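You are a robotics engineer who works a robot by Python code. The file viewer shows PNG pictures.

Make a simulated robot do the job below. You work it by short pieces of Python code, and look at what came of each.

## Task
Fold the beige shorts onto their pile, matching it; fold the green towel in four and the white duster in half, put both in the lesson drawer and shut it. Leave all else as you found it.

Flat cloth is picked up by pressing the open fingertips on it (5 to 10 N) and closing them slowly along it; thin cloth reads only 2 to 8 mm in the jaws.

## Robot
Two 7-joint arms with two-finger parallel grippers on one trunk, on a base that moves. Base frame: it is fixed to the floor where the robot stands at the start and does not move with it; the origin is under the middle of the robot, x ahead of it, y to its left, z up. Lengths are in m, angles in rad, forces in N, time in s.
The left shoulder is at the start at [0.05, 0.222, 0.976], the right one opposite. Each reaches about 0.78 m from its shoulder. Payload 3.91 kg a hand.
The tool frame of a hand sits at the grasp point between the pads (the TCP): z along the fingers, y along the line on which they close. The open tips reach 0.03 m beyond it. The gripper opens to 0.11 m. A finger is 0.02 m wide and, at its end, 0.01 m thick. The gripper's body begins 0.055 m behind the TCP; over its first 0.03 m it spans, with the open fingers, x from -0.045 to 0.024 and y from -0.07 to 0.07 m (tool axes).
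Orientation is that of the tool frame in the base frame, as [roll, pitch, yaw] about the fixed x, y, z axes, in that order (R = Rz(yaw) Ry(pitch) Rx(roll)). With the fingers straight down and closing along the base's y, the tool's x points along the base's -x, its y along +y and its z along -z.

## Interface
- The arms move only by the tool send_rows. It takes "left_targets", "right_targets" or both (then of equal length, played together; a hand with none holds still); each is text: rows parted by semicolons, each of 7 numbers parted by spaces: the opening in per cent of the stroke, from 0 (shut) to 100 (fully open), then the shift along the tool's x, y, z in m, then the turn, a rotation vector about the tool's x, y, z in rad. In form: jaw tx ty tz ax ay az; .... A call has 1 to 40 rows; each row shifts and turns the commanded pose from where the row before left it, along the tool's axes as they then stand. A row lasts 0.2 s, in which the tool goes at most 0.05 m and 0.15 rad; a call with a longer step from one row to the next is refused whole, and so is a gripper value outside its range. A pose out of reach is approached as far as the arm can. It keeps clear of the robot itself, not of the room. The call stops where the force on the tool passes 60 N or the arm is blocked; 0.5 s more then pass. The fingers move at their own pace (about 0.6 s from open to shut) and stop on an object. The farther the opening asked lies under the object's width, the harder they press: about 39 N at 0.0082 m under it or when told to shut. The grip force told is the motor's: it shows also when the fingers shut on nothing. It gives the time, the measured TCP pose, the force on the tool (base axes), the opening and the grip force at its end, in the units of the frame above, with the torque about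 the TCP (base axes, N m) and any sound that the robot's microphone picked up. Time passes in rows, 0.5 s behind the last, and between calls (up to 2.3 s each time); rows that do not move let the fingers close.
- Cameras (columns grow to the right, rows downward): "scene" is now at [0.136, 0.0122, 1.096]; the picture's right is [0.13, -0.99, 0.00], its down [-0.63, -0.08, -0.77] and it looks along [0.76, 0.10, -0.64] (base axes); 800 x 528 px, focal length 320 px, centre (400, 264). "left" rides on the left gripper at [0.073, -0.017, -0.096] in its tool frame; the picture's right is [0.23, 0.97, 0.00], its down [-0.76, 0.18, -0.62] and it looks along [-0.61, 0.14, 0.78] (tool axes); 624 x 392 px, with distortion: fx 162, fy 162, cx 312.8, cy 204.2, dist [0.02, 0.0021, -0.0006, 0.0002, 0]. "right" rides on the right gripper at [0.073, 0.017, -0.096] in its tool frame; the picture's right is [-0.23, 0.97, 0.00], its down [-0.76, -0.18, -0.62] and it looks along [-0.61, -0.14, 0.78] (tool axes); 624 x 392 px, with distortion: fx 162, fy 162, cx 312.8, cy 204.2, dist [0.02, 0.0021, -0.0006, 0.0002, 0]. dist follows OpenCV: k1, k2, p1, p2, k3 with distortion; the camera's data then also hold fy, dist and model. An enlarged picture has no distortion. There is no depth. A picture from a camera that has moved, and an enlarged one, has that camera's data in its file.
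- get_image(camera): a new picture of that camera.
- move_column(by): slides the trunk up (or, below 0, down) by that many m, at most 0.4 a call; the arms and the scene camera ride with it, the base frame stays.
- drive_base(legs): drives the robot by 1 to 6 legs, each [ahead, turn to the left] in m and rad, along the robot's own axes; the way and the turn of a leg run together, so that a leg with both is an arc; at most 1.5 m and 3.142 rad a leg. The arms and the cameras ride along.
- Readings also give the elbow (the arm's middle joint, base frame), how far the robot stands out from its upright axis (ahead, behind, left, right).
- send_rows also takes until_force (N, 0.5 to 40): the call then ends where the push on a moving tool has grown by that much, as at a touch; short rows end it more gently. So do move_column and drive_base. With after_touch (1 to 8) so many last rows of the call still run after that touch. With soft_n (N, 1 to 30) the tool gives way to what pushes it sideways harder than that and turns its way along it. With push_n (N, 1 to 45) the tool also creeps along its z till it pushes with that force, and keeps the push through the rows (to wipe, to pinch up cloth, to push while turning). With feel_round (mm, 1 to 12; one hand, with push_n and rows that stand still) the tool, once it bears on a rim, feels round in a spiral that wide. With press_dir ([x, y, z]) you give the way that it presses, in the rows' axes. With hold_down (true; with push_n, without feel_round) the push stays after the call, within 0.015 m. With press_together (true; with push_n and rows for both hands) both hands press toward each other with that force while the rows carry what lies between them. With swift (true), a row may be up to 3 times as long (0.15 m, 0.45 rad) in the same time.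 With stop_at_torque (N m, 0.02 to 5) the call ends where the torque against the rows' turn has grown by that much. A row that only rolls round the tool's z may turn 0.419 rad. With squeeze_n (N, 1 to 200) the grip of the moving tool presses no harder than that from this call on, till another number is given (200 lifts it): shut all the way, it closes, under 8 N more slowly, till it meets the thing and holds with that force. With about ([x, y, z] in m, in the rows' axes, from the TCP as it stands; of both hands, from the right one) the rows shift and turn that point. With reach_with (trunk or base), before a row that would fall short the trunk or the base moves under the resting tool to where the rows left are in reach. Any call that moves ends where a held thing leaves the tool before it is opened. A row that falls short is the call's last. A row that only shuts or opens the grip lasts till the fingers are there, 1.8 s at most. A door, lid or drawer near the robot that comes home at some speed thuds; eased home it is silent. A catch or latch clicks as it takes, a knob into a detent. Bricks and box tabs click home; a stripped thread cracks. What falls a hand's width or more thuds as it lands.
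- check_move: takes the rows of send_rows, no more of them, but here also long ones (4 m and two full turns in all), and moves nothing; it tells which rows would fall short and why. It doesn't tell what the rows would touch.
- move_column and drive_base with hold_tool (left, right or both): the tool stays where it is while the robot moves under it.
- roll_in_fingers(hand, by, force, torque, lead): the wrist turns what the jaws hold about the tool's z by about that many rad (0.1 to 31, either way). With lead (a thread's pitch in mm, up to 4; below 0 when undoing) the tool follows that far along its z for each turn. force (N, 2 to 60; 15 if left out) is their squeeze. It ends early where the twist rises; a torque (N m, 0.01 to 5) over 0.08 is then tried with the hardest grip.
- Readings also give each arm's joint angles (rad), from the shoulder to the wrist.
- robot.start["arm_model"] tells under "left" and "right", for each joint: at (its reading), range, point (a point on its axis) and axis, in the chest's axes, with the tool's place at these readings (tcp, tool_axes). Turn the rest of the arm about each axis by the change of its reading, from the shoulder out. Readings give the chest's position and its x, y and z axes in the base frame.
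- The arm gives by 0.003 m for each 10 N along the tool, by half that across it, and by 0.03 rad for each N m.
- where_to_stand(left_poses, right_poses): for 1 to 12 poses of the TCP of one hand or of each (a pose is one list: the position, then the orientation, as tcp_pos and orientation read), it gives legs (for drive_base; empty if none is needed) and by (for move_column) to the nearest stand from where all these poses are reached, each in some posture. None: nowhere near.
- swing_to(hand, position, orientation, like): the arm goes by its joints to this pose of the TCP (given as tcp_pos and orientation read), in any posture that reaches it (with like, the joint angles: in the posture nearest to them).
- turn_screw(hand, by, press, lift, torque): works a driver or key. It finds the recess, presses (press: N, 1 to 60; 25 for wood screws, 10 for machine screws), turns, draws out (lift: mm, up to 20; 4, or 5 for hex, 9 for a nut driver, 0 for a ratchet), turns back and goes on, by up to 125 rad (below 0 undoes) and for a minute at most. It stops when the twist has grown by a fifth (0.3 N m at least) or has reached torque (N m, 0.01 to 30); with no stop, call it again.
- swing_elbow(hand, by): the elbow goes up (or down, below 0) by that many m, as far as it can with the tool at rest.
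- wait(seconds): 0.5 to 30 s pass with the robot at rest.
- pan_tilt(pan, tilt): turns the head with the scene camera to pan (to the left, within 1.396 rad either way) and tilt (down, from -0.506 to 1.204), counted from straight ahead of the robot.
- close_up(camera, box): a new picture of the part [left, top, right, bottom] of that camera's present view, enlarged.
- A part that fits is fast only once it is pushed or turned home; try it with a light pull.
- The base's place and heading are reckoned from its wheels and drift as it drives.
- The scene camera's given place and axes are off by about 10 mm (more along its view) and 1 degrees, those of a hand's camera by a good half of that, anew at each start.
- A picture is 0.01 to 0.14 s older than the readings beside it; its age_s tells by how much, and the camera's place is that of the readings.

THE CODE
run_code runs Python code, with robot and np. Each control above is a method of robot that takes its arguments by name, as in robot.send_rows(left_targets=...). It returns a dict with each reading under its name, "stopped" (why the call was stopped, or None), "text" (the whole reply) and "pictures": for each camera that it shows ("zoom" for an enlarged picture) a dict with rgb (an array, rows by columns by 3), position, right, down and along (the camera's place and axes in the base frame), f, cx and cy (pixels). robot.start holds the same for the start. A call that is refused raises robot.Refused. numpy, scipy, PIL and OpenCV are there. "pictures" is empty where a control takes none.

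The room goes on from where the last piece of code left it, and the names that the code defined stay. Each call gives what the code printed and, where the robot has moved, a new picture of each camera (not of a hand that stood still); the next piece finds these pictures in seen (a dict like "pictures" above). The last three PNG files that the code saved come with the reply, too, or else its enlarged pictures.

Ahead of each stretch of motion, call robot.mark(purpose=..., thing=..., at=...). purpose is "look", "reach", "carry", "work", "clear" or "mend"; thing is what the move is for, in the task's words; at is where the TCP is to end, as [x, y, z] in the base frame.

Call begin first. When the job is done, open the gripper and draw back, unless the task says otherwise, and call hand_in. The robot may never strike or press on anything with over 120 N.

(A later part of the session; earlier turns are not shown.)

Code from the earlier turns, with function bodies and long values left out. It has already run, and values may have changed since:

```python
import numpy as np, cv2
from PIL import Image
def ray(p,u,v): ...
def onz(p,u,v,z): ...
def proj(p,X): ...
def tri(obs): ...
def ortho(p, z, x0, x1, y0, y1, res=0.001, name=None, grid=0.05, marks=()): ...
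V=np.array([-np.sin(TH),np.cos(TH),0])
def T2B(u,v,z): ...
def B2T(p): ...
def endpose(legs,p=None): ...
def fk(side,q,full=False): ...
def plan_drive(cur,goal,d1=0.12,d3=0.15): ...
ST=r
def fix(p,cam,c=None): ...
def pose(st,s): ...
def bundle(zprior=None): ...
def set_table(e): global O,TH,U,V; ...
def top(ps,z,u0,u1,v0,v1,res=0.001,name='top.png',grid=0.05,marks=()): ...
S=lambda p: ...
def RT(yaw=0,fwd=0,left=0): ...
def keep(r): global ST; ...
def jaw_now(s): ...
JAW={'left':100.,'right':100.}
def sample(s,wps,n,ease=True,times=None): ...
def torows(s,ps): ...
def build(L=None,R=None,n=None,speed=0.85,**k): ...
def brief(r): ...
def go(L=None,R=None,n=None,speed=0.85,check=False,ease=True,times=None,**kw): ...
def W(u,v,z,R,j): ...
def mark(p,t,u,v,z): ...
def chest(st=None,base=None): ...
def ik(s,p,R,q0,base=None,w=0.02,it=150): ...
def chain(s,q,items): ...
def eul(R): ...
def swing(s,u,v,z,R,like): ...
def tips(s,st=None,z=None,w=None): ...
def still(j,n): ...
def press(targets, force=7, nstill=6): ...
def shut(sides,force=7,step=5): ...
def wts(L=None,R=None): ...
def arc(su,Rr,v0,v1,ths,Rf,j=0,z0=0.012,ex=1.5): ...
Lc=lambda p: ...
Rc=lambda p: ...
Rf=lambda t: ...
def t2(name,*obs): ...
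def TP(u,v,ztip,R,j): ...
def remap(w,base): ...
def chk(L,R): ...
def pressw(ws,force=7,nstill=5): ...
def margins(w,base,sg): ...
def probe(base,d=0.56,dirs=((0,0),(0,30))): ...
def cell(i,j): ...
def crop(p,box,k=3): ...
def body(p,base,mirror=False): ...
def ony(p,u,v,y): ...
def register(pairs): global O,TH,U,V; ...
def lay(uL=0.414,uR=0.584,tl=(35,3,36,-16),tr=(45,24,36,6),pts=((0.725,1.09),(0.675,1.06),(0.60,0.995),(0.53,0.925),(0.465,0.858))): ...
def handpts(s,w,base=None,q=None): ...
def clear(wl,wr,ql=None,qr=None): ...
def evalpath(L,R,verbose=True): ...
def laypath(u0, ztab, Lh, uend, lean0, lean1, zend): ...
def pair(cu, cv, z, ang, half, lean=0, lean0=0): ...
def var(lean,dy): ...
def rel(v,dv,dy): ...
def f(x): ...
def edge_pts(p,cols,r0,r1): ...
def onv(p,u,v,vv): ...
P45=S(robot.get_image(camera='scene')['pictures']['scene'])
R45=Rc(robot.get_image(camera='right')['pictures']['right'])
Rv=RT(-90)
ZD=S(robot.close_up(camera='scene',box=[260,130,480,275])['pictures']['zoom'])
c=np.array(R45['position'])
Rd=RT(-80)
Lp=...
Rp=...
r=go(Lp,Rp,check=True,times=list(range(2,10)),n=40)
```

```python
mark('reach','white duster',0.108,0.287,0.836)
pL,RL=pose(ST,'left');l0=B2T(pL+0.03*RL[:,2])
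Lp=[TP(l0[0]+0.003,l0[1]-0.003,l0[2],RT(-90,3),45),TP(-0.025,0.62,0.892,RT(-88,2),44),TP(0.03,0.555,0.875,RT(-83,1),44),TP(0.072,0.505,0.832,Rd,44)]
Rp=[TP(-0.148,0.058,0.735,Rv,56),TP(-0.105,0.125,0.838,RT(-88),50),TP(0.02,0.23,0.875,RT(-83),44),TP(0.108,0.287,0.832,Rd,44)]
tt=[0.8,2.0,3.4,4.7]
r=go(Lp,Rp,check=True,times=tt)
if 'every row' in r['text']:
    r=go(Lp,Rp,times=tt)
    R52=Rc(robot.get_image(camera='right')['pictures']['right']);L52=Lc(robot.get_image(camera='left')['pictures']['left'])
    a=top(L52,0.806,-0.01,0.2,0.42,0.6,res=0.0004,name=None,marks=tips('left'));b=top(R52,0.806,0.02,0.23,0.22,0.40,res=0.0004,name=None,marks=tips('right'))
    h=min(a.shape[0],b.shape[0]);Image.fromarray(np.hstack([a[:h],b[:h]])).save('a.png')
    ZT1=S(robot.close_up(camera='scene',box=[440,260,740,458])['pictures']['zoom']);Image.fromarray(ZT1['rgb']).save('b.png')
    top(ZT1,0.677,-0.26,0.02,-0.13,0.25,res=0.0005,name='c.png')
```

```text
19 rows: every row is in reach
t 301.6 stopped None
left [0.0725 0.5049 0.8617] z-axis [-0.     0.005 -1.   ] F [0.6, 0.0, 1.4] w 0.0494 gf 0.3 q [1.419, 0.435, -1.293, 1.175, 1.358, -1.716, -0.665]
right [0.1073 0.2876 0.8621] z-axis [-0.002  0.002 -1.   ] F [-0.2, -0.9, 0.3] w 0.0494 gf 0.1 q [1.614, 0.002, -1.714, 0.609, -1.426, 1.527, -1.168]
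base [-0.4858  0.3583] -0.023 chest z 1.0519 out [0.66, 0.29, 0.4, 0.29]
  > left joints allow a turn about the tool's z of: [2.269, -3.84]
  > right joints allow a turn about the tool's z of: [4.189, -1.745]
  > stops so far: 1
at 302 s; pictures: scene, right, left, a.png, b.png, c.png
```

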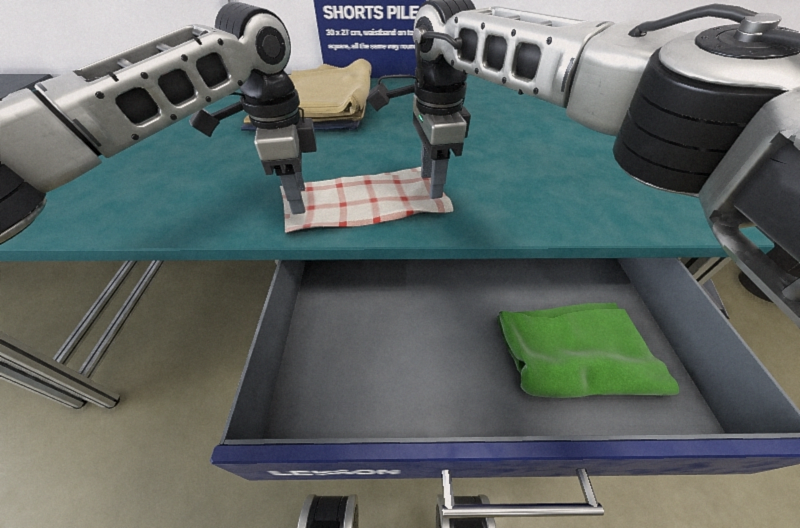

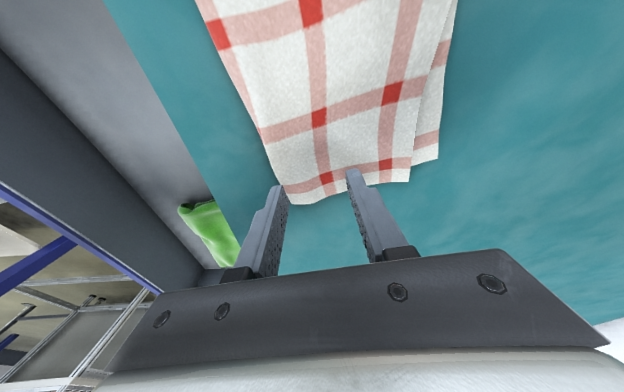

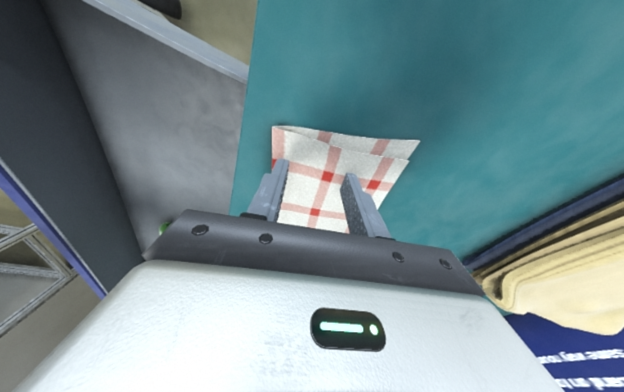

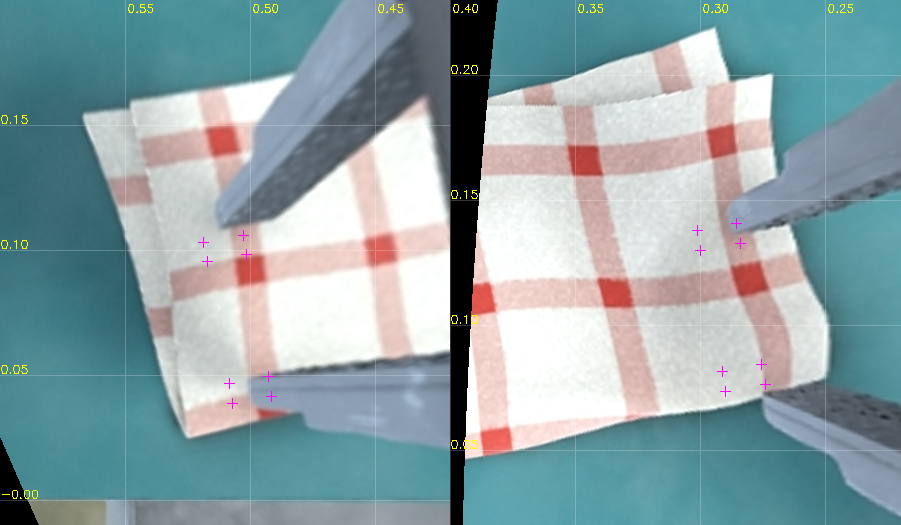

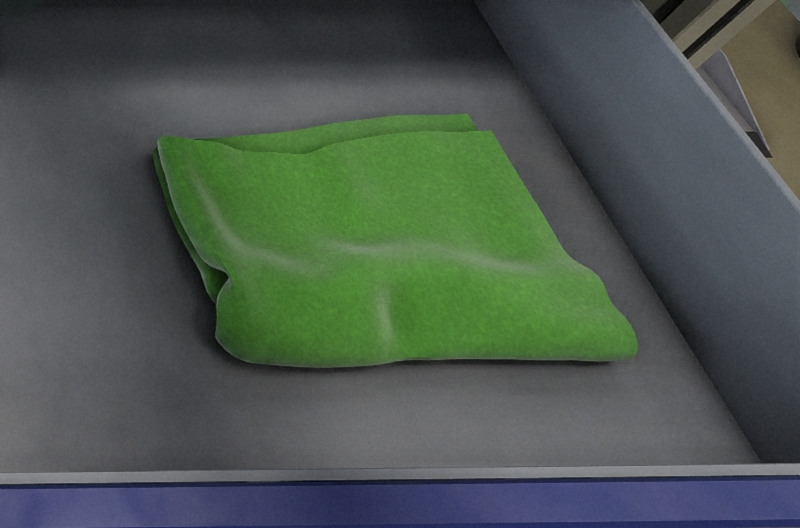

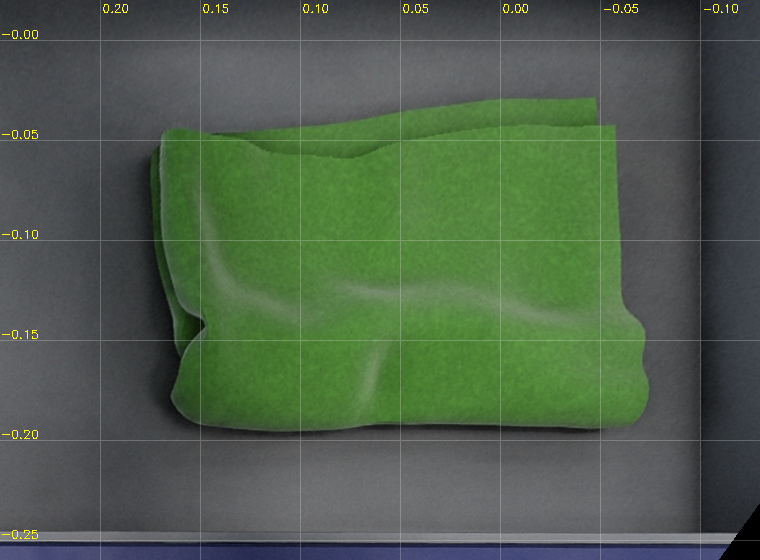

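```python
r=pressw({'left':TP(0.074,0.503,0.810,Rd,44),'right':TP(0.110,0.287,0.810,Rd,44)},7,6)
if r['stopped'] is None and min(r['left_wrist_force'][2],r['right_wrist_force'][2])>4:
    r=shut(['left','right'],7,step=7)
    z=robot.close_up(camera='scene',box=[260,130,480,275])['pictures']['zoom'];Image.fromarray(z['rgb']).save('a.png')
```

```text
t 303.6 stopped None
left [0.0735 0.5029 0.8322] z-axis [ 0.004 -0.002 -1.   ] F [0.0, 1.2, 7.5] w 0.0487 gf 0.1 q [1.365, 0.428, -1.3, 1.162, 1.325, -1.656, -0.675]
right [0.1102 0.2868 0.8325] z-axis [ 0.006  0.001 -1.   ] F [0.9, -0.2, 7.2] w 0.0484 gf 0.0 q [1.56, -0.017, -1.728, 0.564, -1.445, 1.475, -1.19]
base [-0.4858  0.3583] -0.023 chest z 1.052 out [0.66, 0.29, 0.4, 0.29]
  > left joints allow a turn about the tool's z of: [2.269, -3.84]
  > right joints allow a turn about the tool's z of: [4.189, -1.745]
  > stops so far: 1
t 311.0 stopped None
left [0.0741 0.5026 0.8324] z-axis [ 0.007 -0.008 -1.   ] F [2.9, -0.6, 7.1] w 0.0078 gf 37.8 q [1.363, 0.428, -1.295, 1.159, 1.325, -1.655, -0.679]
right [0.1103 0.2871 0.8328] z-axis [ 0.007 -0.001 -1.   ] F [-0.7, 0.4, 8.2] w 0.0064 gf 9.0 q [1.56, -0.017, -1.728, 0.565, -1.447, 1.473, -1.19]
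base [-0.4859  0.3583] -0.023 chest z 1.052 out [0.66, 0.29, 0.4, 0.29]
  > left joints allow a turn about the tool's z of: [2.269, -3.84]
  > right joints allow a turn about the tool's z of: [4.189, -1.745]
  > stops so far: 1
at 311 s; pictures: scene, right, left, a.png
```

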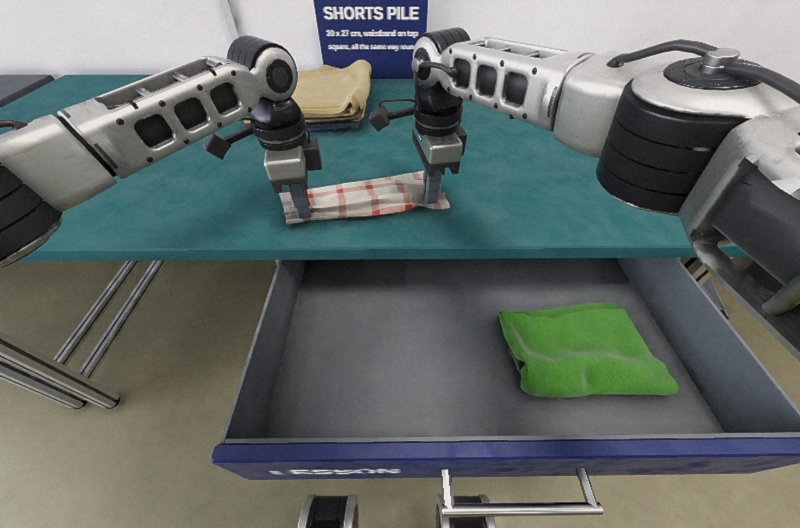

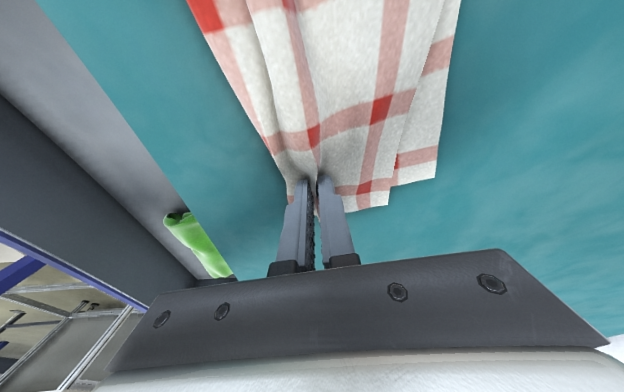

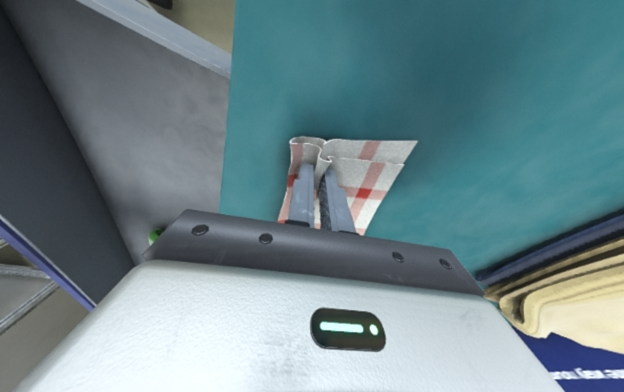

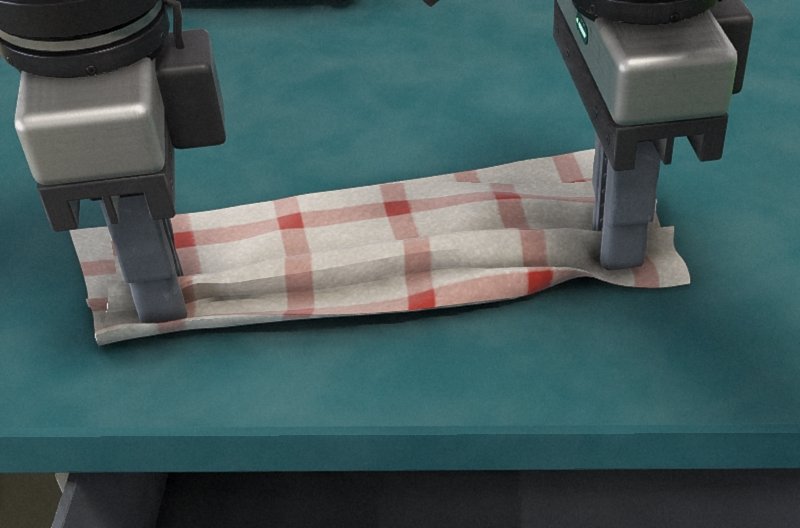

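```python
DD=0.2175
def pair(uc,vc,z,ang,lean,j):
    a=np.radians(ang);du,dv=-np.sin(a)*DD/2,np.cos(a)*DD/2
    R=RT(-90+ang,lean)
    return TP(uc+du,vc+dv,z,R,j),TP(uc-du,vc-dv,z,R,j)
def pairs(lst):
    ps=[pair(*a) for a in lst];return [p[0] for p in ps],[p[1] for p in ps]
mark('carry','white duster',-0.15,0.24,0.70)
Lp,Rp=pairs([(0.08,0.392,0.835,8.5,2,0),(0.02,0.375,0.872,4,6,0)])
r=go(Lp,Rp,n=6,times=[1,2.4])
z=robot.close_up(camera='scene',box=[260,130,520,302])['pictures']['zoom'];Image.fromarray(z['rgb']).save('a.png')
```

```text
t 313.4 stopped None
left [0.0099 0.4836 0.8968] z-axis [ 0.095  0.004 -0.995] F [2.4, -1.7, -0.7] w 0.0034 gf 38.9 q [1.41, 0.555, -1.236, 1.607, 1.353, -1.777, -0.482]
right [0.0252 0.2654 0.8969] z-axis [ 0.102  0.001 -0.995] F [0.9, 0.2, 0.6] w 0.0025 gf 38.9 q [1.745, 0.391, -1.714, 1.435, -1.487, 1.463, -0.634]
base [-0.4858  0.3583] -0.023 chest z 1.0519 out [0.57, 0.29, 0.43, 0.38]
  > left joints allow a turn about the tool's z of: [2.443, -3.491]
  > right joints allow a turn about the tool's z of: [3.665, -2.269]
  > stops so far: 1
at 313 s; pictures: scene, right, left, a.png
```

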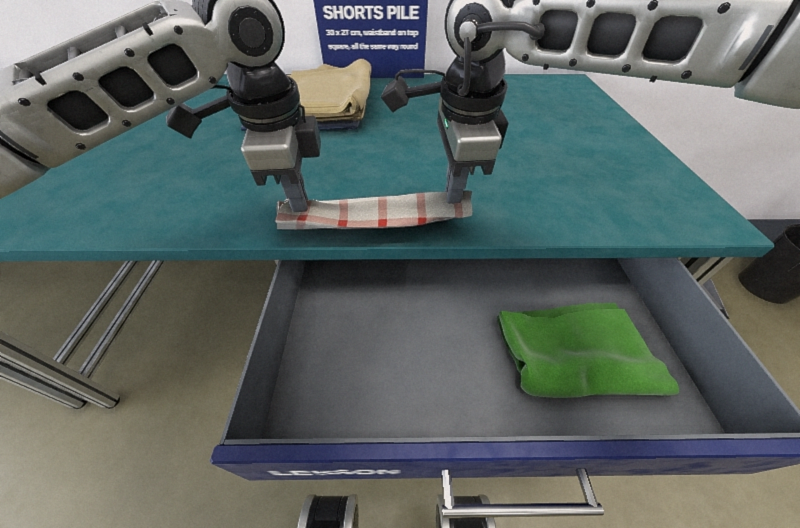

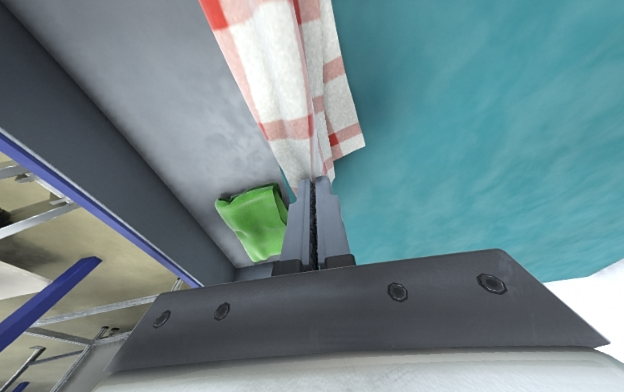

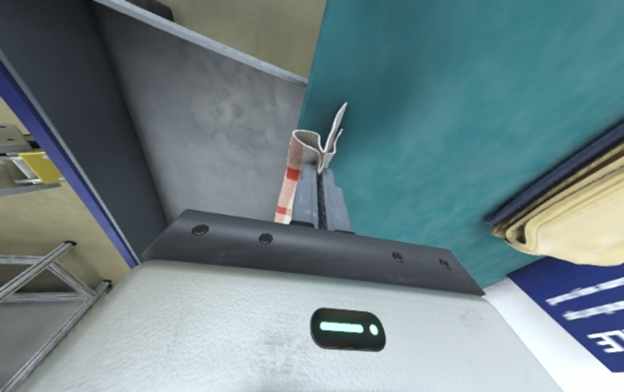

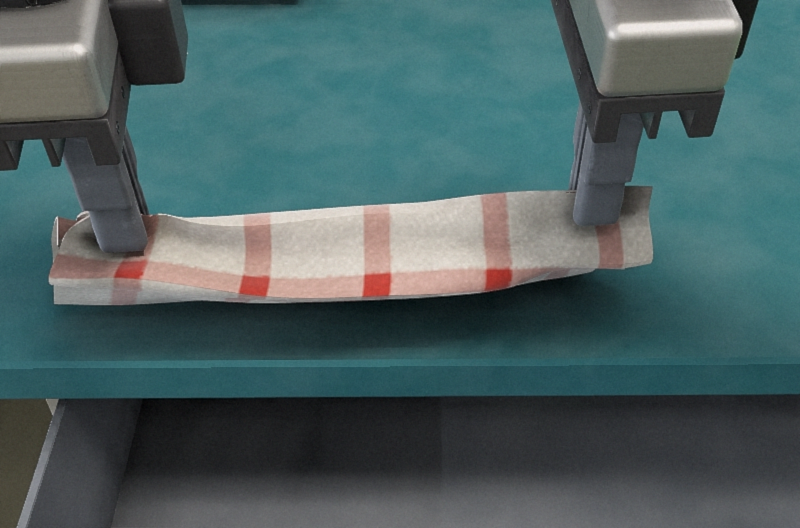

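```python
Lp,Rp=pairs([(-0.03,0.362,0.902,1.5,9,0),(-0.075,0.353,0.895,0,12,0),(-0.05,0.35,0.795,0,20,0)])
tt=[1,1.9,3.7]
r=go(Lp,Rp,n=9,times=tt,check=True)
if 'every row' in r['text']:
    r=go(Lp,Rp,n=9,times=tt)
    z=robot.close_up(camera='scene',box=[250,200,530,385])['pictures']['zoom'];Image.fromarray(z['rgb']).save('a.png')
    Image.fromarray(robot.get_image(camera='left')['pictures']['left']['rgb']).resize((1248,784),Image.LANCZOS).save('b.png')
    Image.fromarray(robot.get_image(camera='right')['pictures']['right']['rgb']).resize((1248,784),Image.LANCZOS).save('c.png')
```

```text
9 rows: every row is in reach
t 315.7 stopped None
left [-0.0609  0.4585  0.8228] z-axis [ 0.343 -0.002 -0.94 ] F [-0.2, 0.4, -1.0] w 0.0034 gf 38.8 q [1.333, 0.665, -1.489, 2.075, 1.031, -1.548, -0.147]
right [-0.0603  0.2417  0.8232] z-axis [ 0.342 -0.004 -0.94 ] F [-0.7, -1.6, 1.1] w 0.0024 gf 39.1 q [1.681, 0.62, -1.873, 2.049, -1.96, 1.279, -0.077]
base [-0.4859  0.3583] -0.023 chest z 1.0523 out [0.46, 0.29, 0.45, 0.44]
  > left joints allow a turn about the tool's z of: [2.967, -3.491]
  > right joints allow a turn about the tool's z of: [3.665, -2.967]
  > stops so far: 1
at 316 s; pictures: scene, right, left, a.png, b.png, c.png
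```

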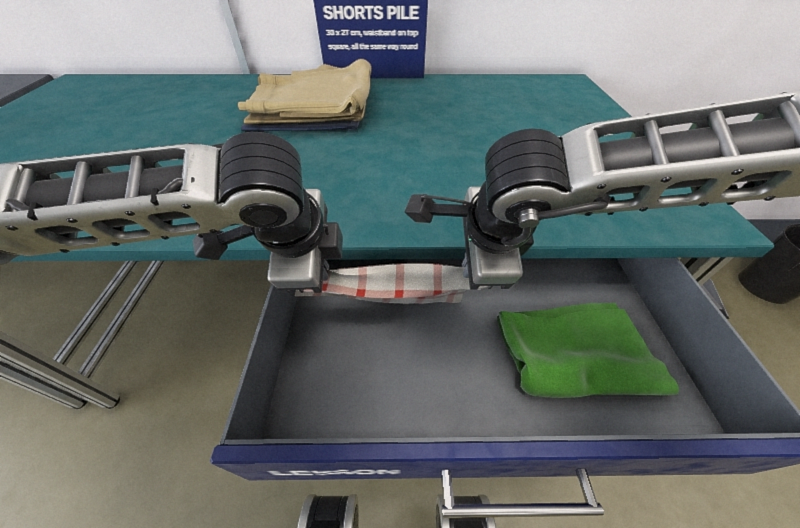

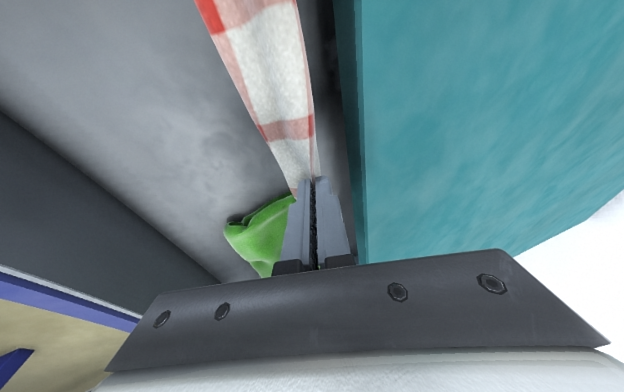

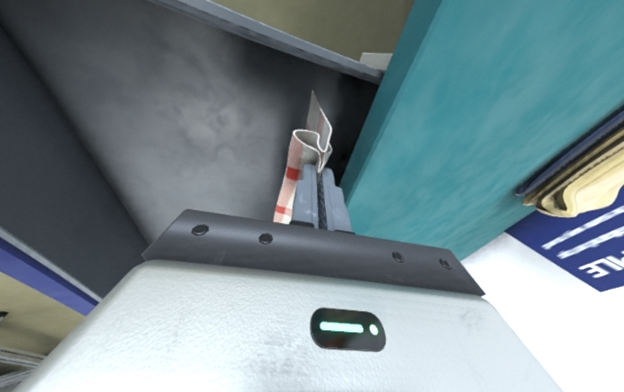

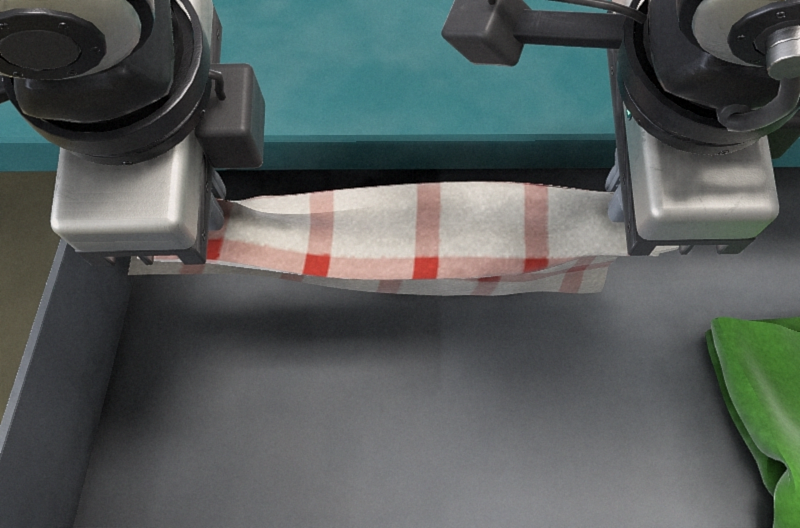

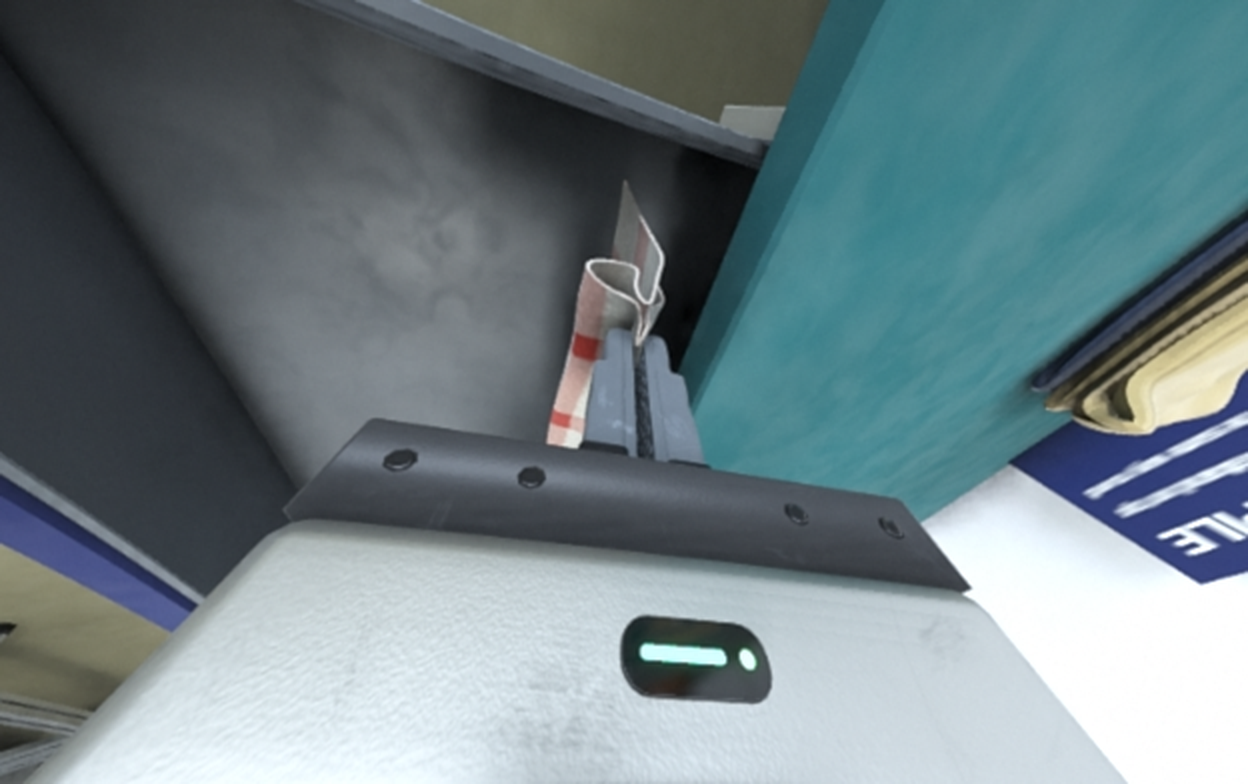

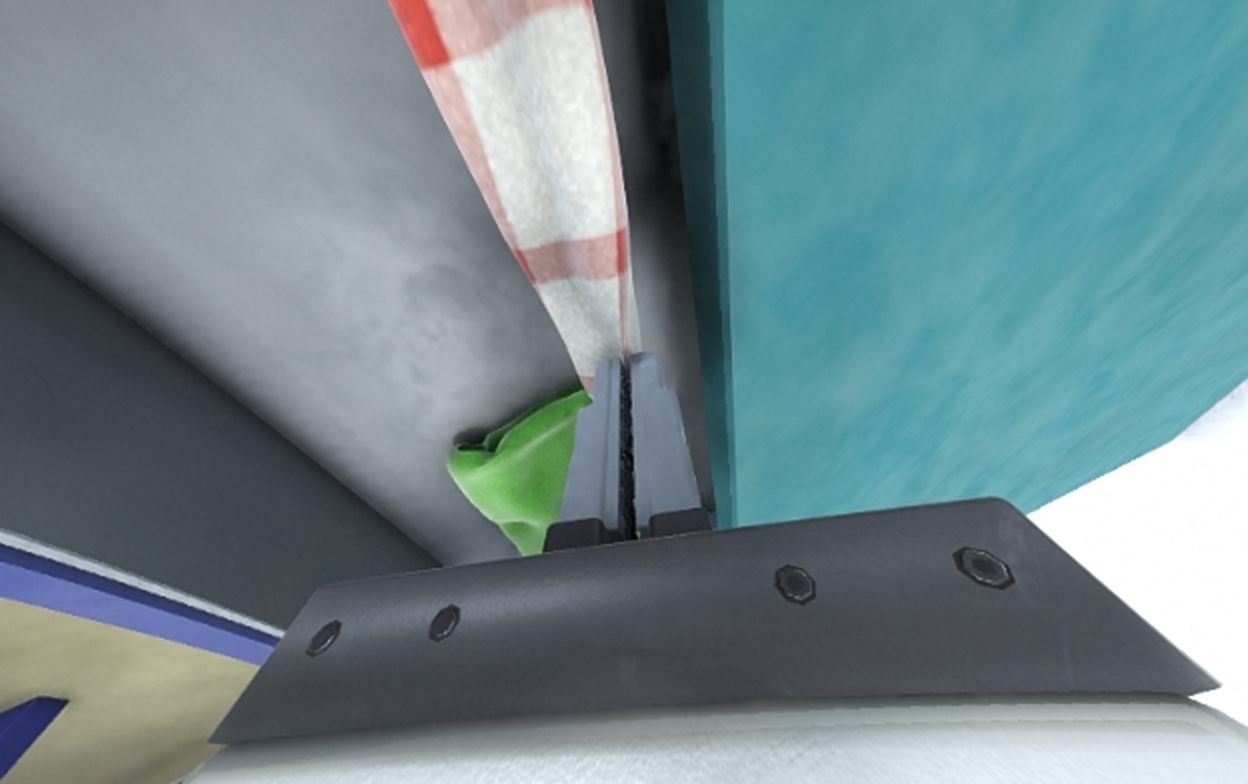

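```python
Lp,Rp=pairs([(-0.052,0.35,0.762,0,19,0),(-0.07,0.35,0.735,0,15,0),(-0.105,0.35,0.703,0,8,0),(-0.152,0.35,0.676,0,0,0)])
tt=[1,2,3.4,5]
r=go(Lp,Rp,n=11,times=tt,check=True)
if 'every row' in r['text']:
    r=go(Lp,Rp,n=11,times=tt)
    z=robot.close_up(camera='scene',box=[230,250,530,448])['pictures']['zoom'];Image.fromarray(z['rgb']).save('a.png')
    Image.fromarray(robot.get_image(camera='left')['pictures']['left']['rgb']).resize((1248,784),Image.LANCZOS).save('b.png')
    Image.fromarray(robot.get_image(camera='right')['pictures']['right']['rgb']).resize((1248,784),Image.LANCZOS).save('c.png')
```

```text
11 rows: every row is in reach
t 318.6 stopped None
left [-0.1518  0.4599  0.7059] z-axis [ 0.002  0.007 -1.   ] F [2.4, -1.2, -0.6] w 0.0034 gf 39.1 q [1.087, 0.654, -1.595, 2.035, 1.08, -1.47, -0.138]
right [-0.1523  0.242   0.706 ] z-axis [-0.     0.002 -1.   ] F [0.7, -0.5, 0.7] w 0.0024 gf 39.6 q [1.438, 0.588, -1.986, 2.019, -1.902, 1.185, -0.077]
base [-0.4858  0.3583] -0.023 chest z 1.0517 out [0.39, 0.29, 0.44, 0.44]
  > left joints allow a turn about the tool's z of: [2.967, -3.665]
  > right joints allow a turn about the tool's z of: [3.665, -2.967]
  > stops so far: 1
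at 319 s; pictures: scene, right, left, a.png, b.png, c.png
```

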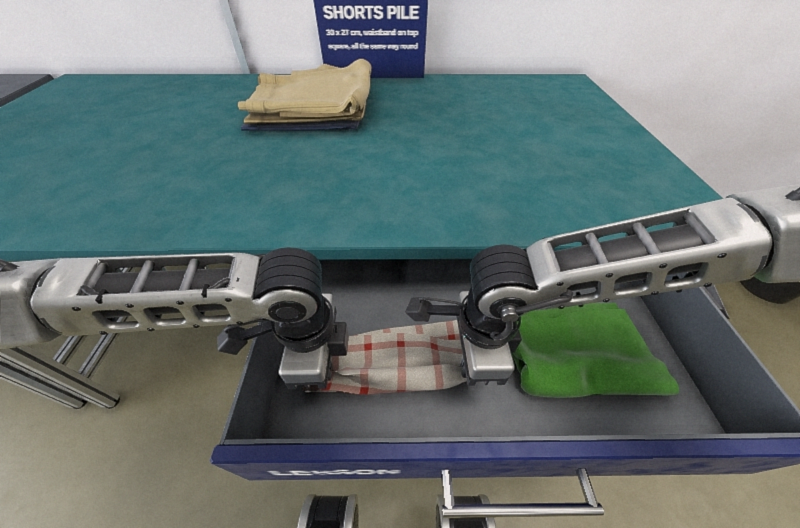

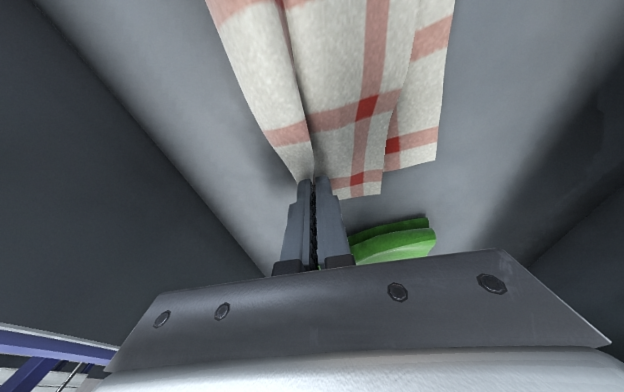

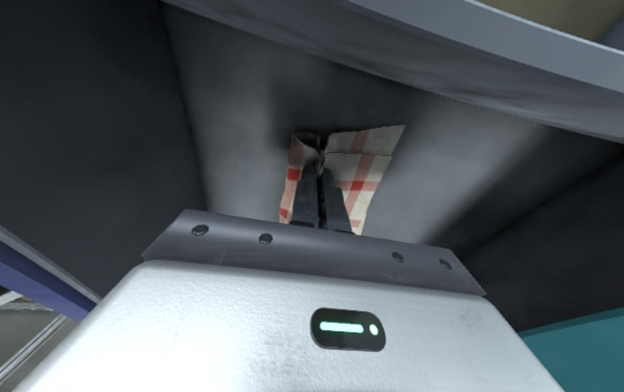

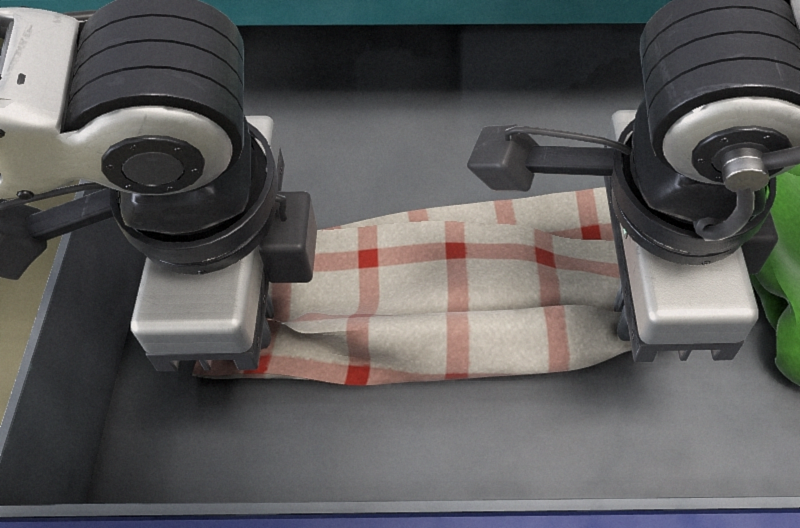

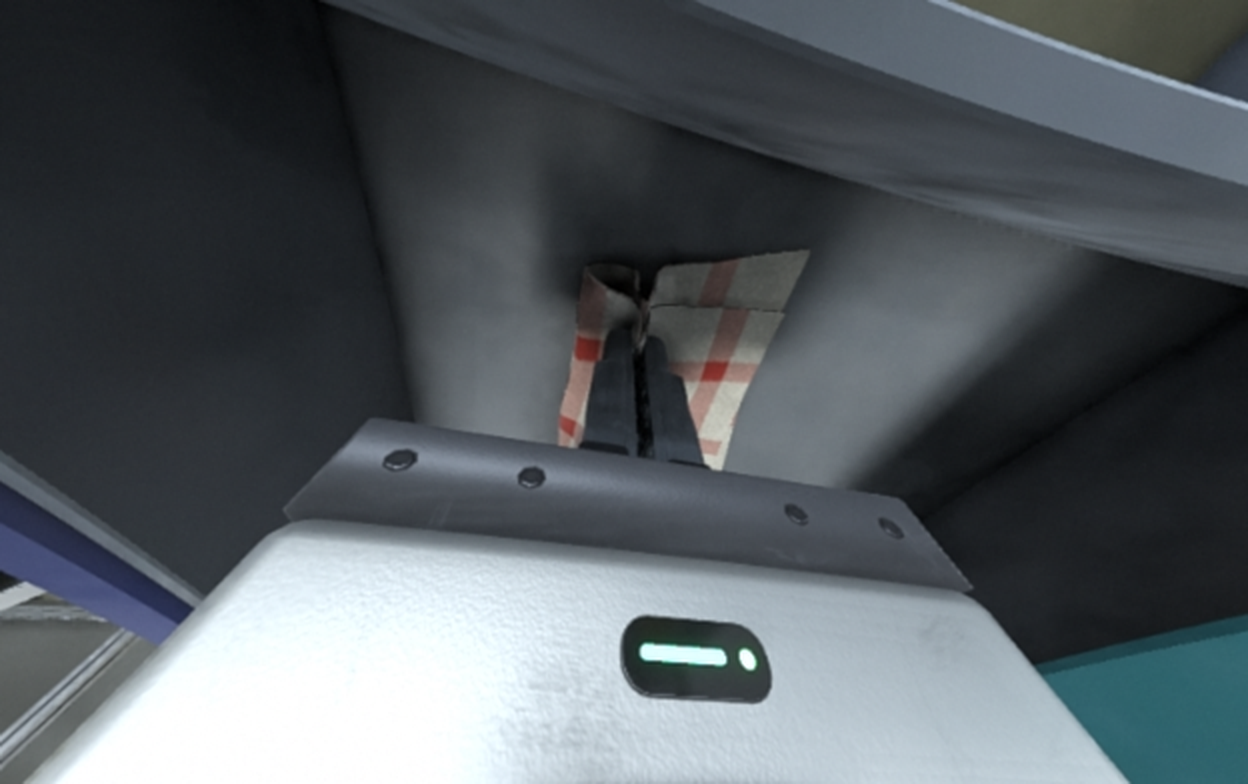

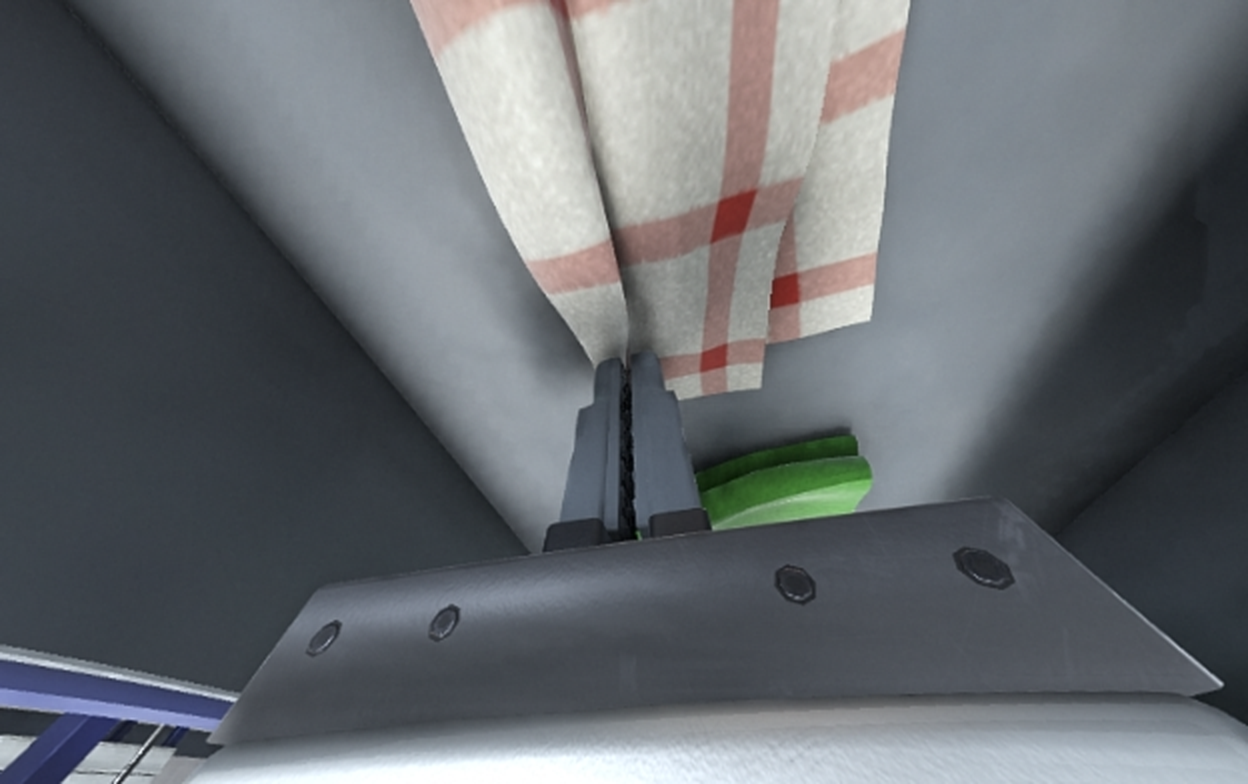

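```python
wl,wr=pair(-0.152,0.35,0.671,0,0,0)
r=pressw({'left':wl,'right':wr},6,6)
```

```text
t 320.5 stopped None
left [-0.1515  0.4576  0.6943] z-axis [ 0.004 -0.005 -1.   ] F [0.4, 0.0, 5.2] w 0.0034 gf 39.1 q [1.065, 0.649, -1.604, 2.011, 1.056, -1.438, -0.147]
right [-0.151   0.2413  0.7014] z-axis [ 0.002  0.003 -1.   ] F [-0.6, -0.4, 5.7] w 0.0024 gf 39.3 q [1.428, 0.586, -1.99, 2.005, -1.911, 1.178, -0.082]
base [-0.4858  0.3583] -0.023 chest z 1.0517 out [0.4, 0.29, 0.44, 0.44]
  > left joints allow a turn about the tool's z of: [2.967, -3.665]
  > right joints allow a turn about the tool's z of: [3.665, -2.967]
  > stops so far: 1
at 321 s; pictures: scene, right, left
```

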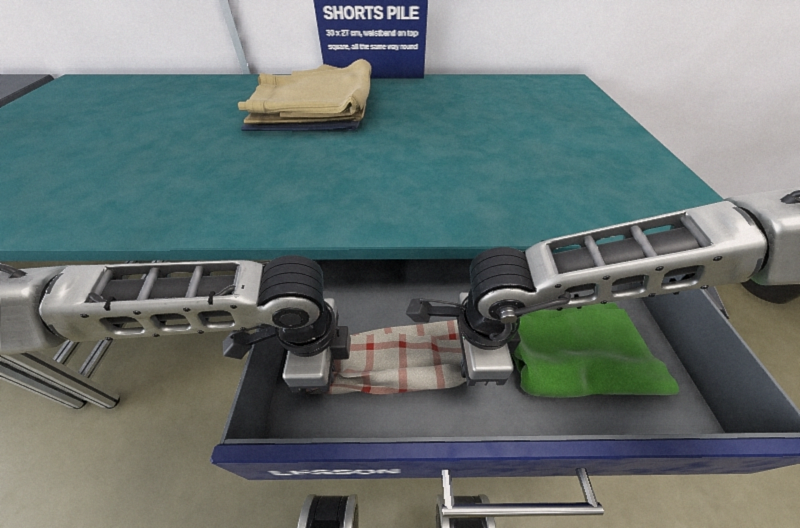

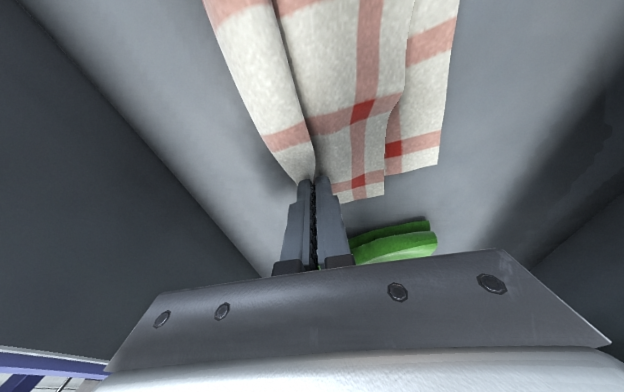

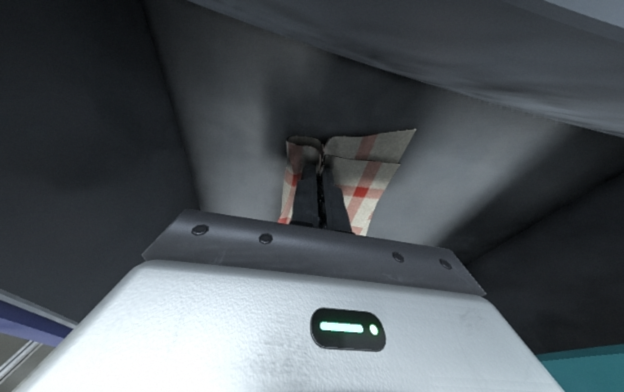

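```python
mark('work','white duster',-0.151,0.241,0.697)
rows='; '.join('%.1f 0 0 0 0 0 0'%j for j in (12,20,29,38,46))
r=keep(robot.send_rows(left_targets=rows,right_targets=rows,push_n=6));JAW['left']=JAW['right']=46;brief(r)
z=robot.close_up(camera='scene',box=[230,250,530,448])['pictures']['zoom'];Image.fromarray(z['rgb']).save('a.png')
Image.fromarray(robot.get_image(camera='left')['pictures']['left']['rgb']).resize((1248,784),Image.LANCZOS).save('b.png')
Image.fromarray(robot.get_image(camera='right')['pictures']['right']['rgb']).resize((1248,784),Image.LANCZOS).save('c.png')
```

```text
t 336.7 stopped None
left [-0.151   0.4582  0.6923] z-axis [ 0.004 -0.007 -1.   ] F [1.5, -0.4, 5.7] w 0.0506 gf 0.1 q [1.059, 0.651, -1.602, 2.005, 1.052, -1.433, -0.147]
right [-0.1515  0.2405  0.6922] z-axis [ 0.006  0.002 -1.   ] F [-0.3, -1.7, 5.3] w 0.0502 gf 0.1 q [1.407, 0.581, -1.997, 1.991, -1.937, 1.168, -0.079]
base [-0.4859  0.3583] -0.023 chest z 1.0518 out [0.39, 0.29, 0.44, 0.44]
  > left joints allow a turn about the tool's z of: [2.967, -3.665]
  > right joints allow a turn about the tool's z of: [3.84, -2.967]
  > stops so far: 1
at 337 s; pictures: scene, right, left, a.png, b.png, c.png
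```

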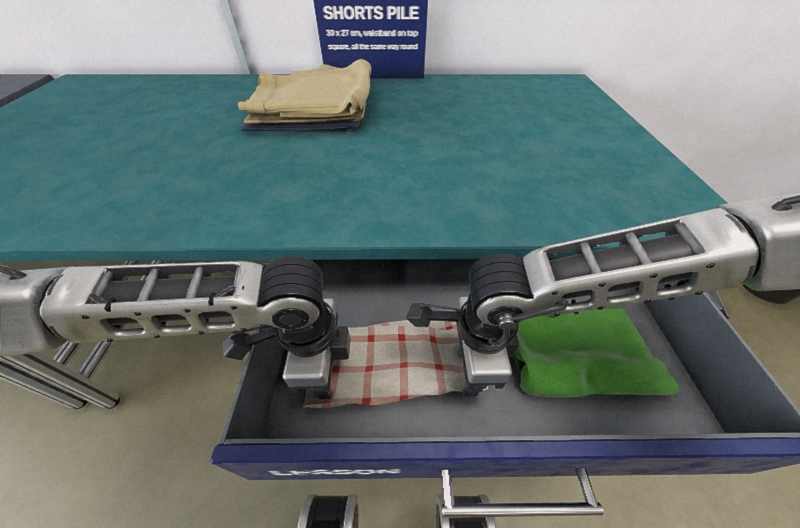

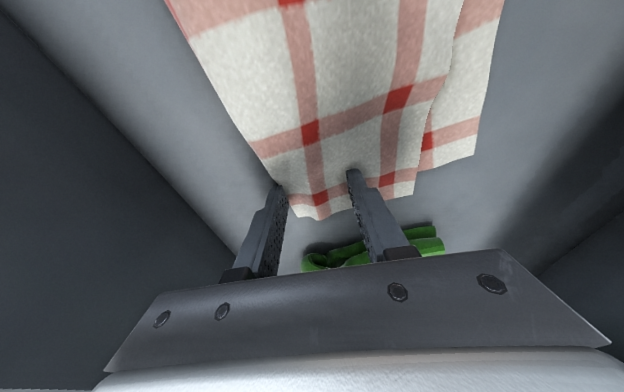

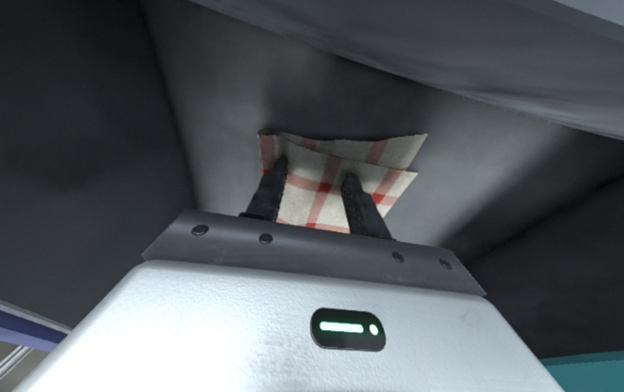

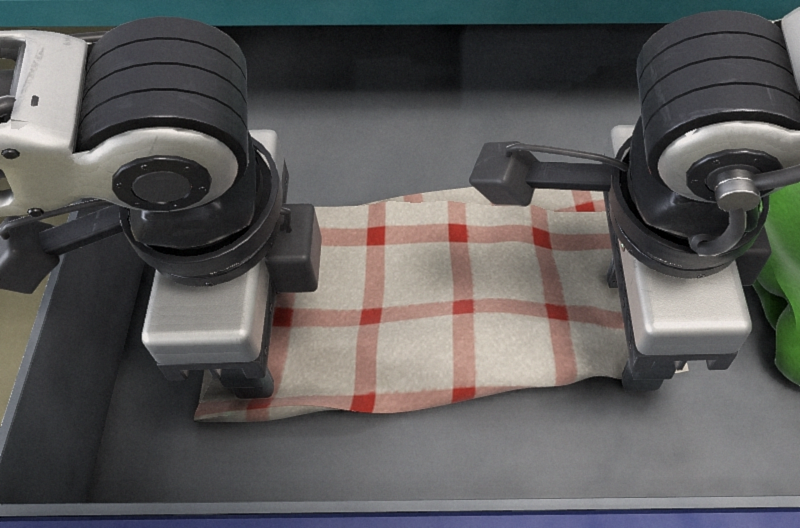

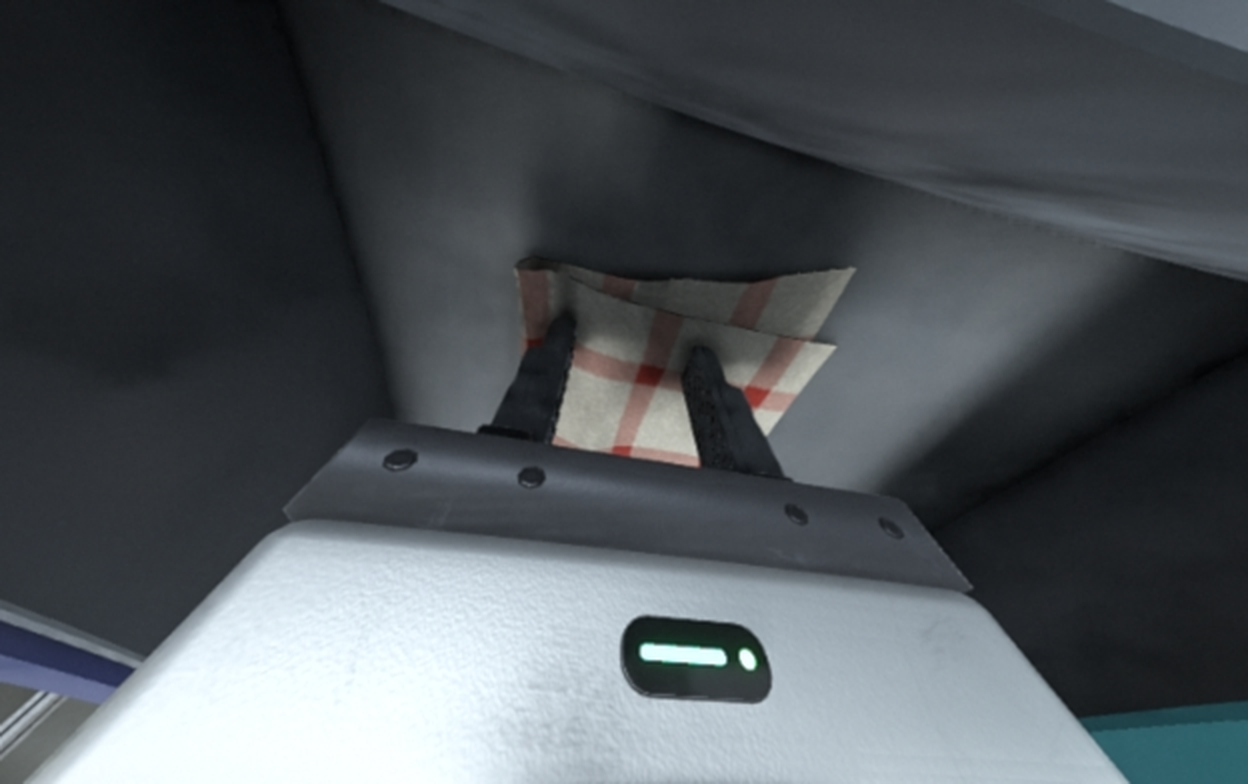

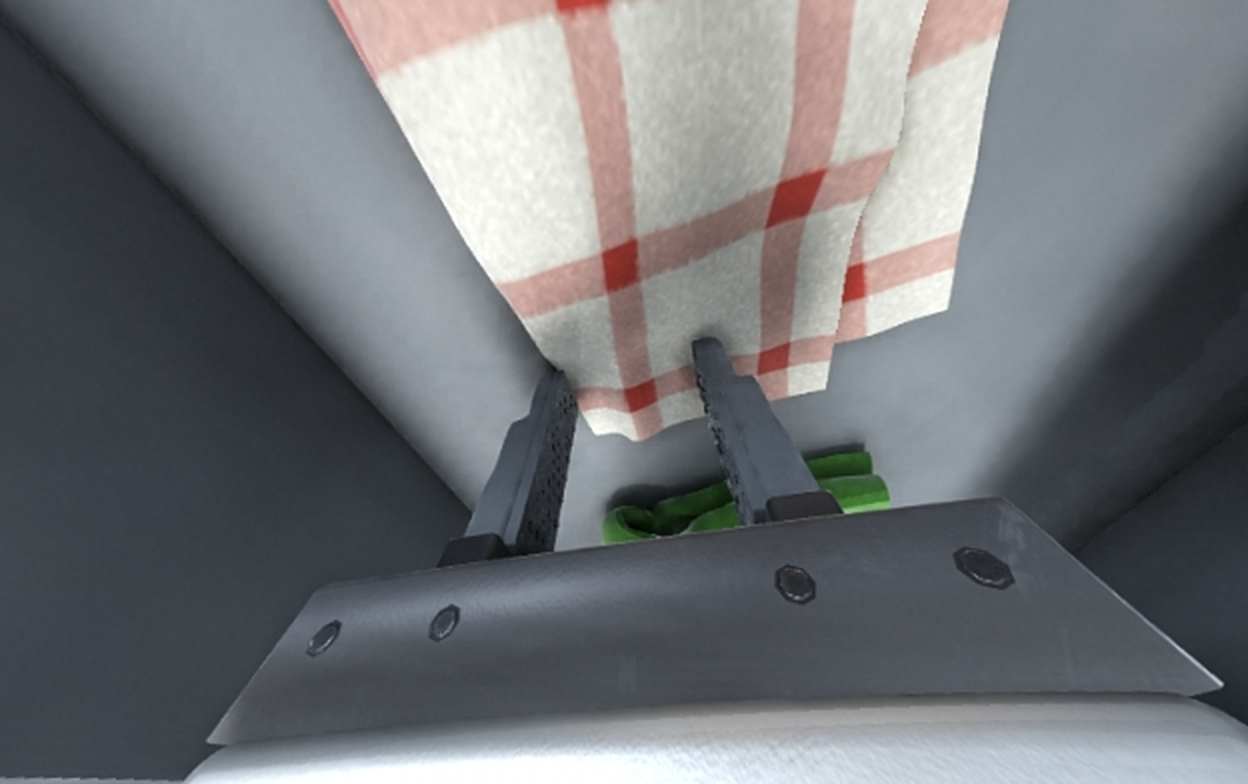

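```python
R55=Rc(robot.get_image(camera='right')['pictures']['right']);L55=Lc(robot.get_image(camera='left')['pictures']['left'])
ZF=0.665
a=top(L55,ZF,-0.22,0.0,0.38,0.55,res=0.0004,name=None,marks=tips('left'));b=top(R55,ZF,-0.22,0.0,0.16,0.36,res=0.0004,name=None,marks=tips('right'))
a=np.clip((a/255.)**0.7*255,0,255).astype(np.uint8)
Image.fromarray(np.hstack([a,b])).save('a.png')
for n,p,px,py in [('R top',R55,826,389),('R bot',R55,948,309),('R fold',R55,595,433),('L top',L55,835,346),('L bot',L55,855,268),('L fold',L55,515,268)]:
    print(n,np.round(B2T(onz(p,px/2,py/2,ZF)),3))
top(S(z),ZF,-0.24,0.02,0.15,0.56,res=0.0005,name='b.png');
```

```text
R top [-0.071  0.214  0.665]
R bot [-0.034  0.241  0.665]
R fold [-0.174  0.213  0.665]
L top [-0.064  0.485  0.665]
L bot [-0.077  0.514  0.665]
L fold [-0.199  0.486  0.665]
at 337 s; pictures: a.png, b.png
```

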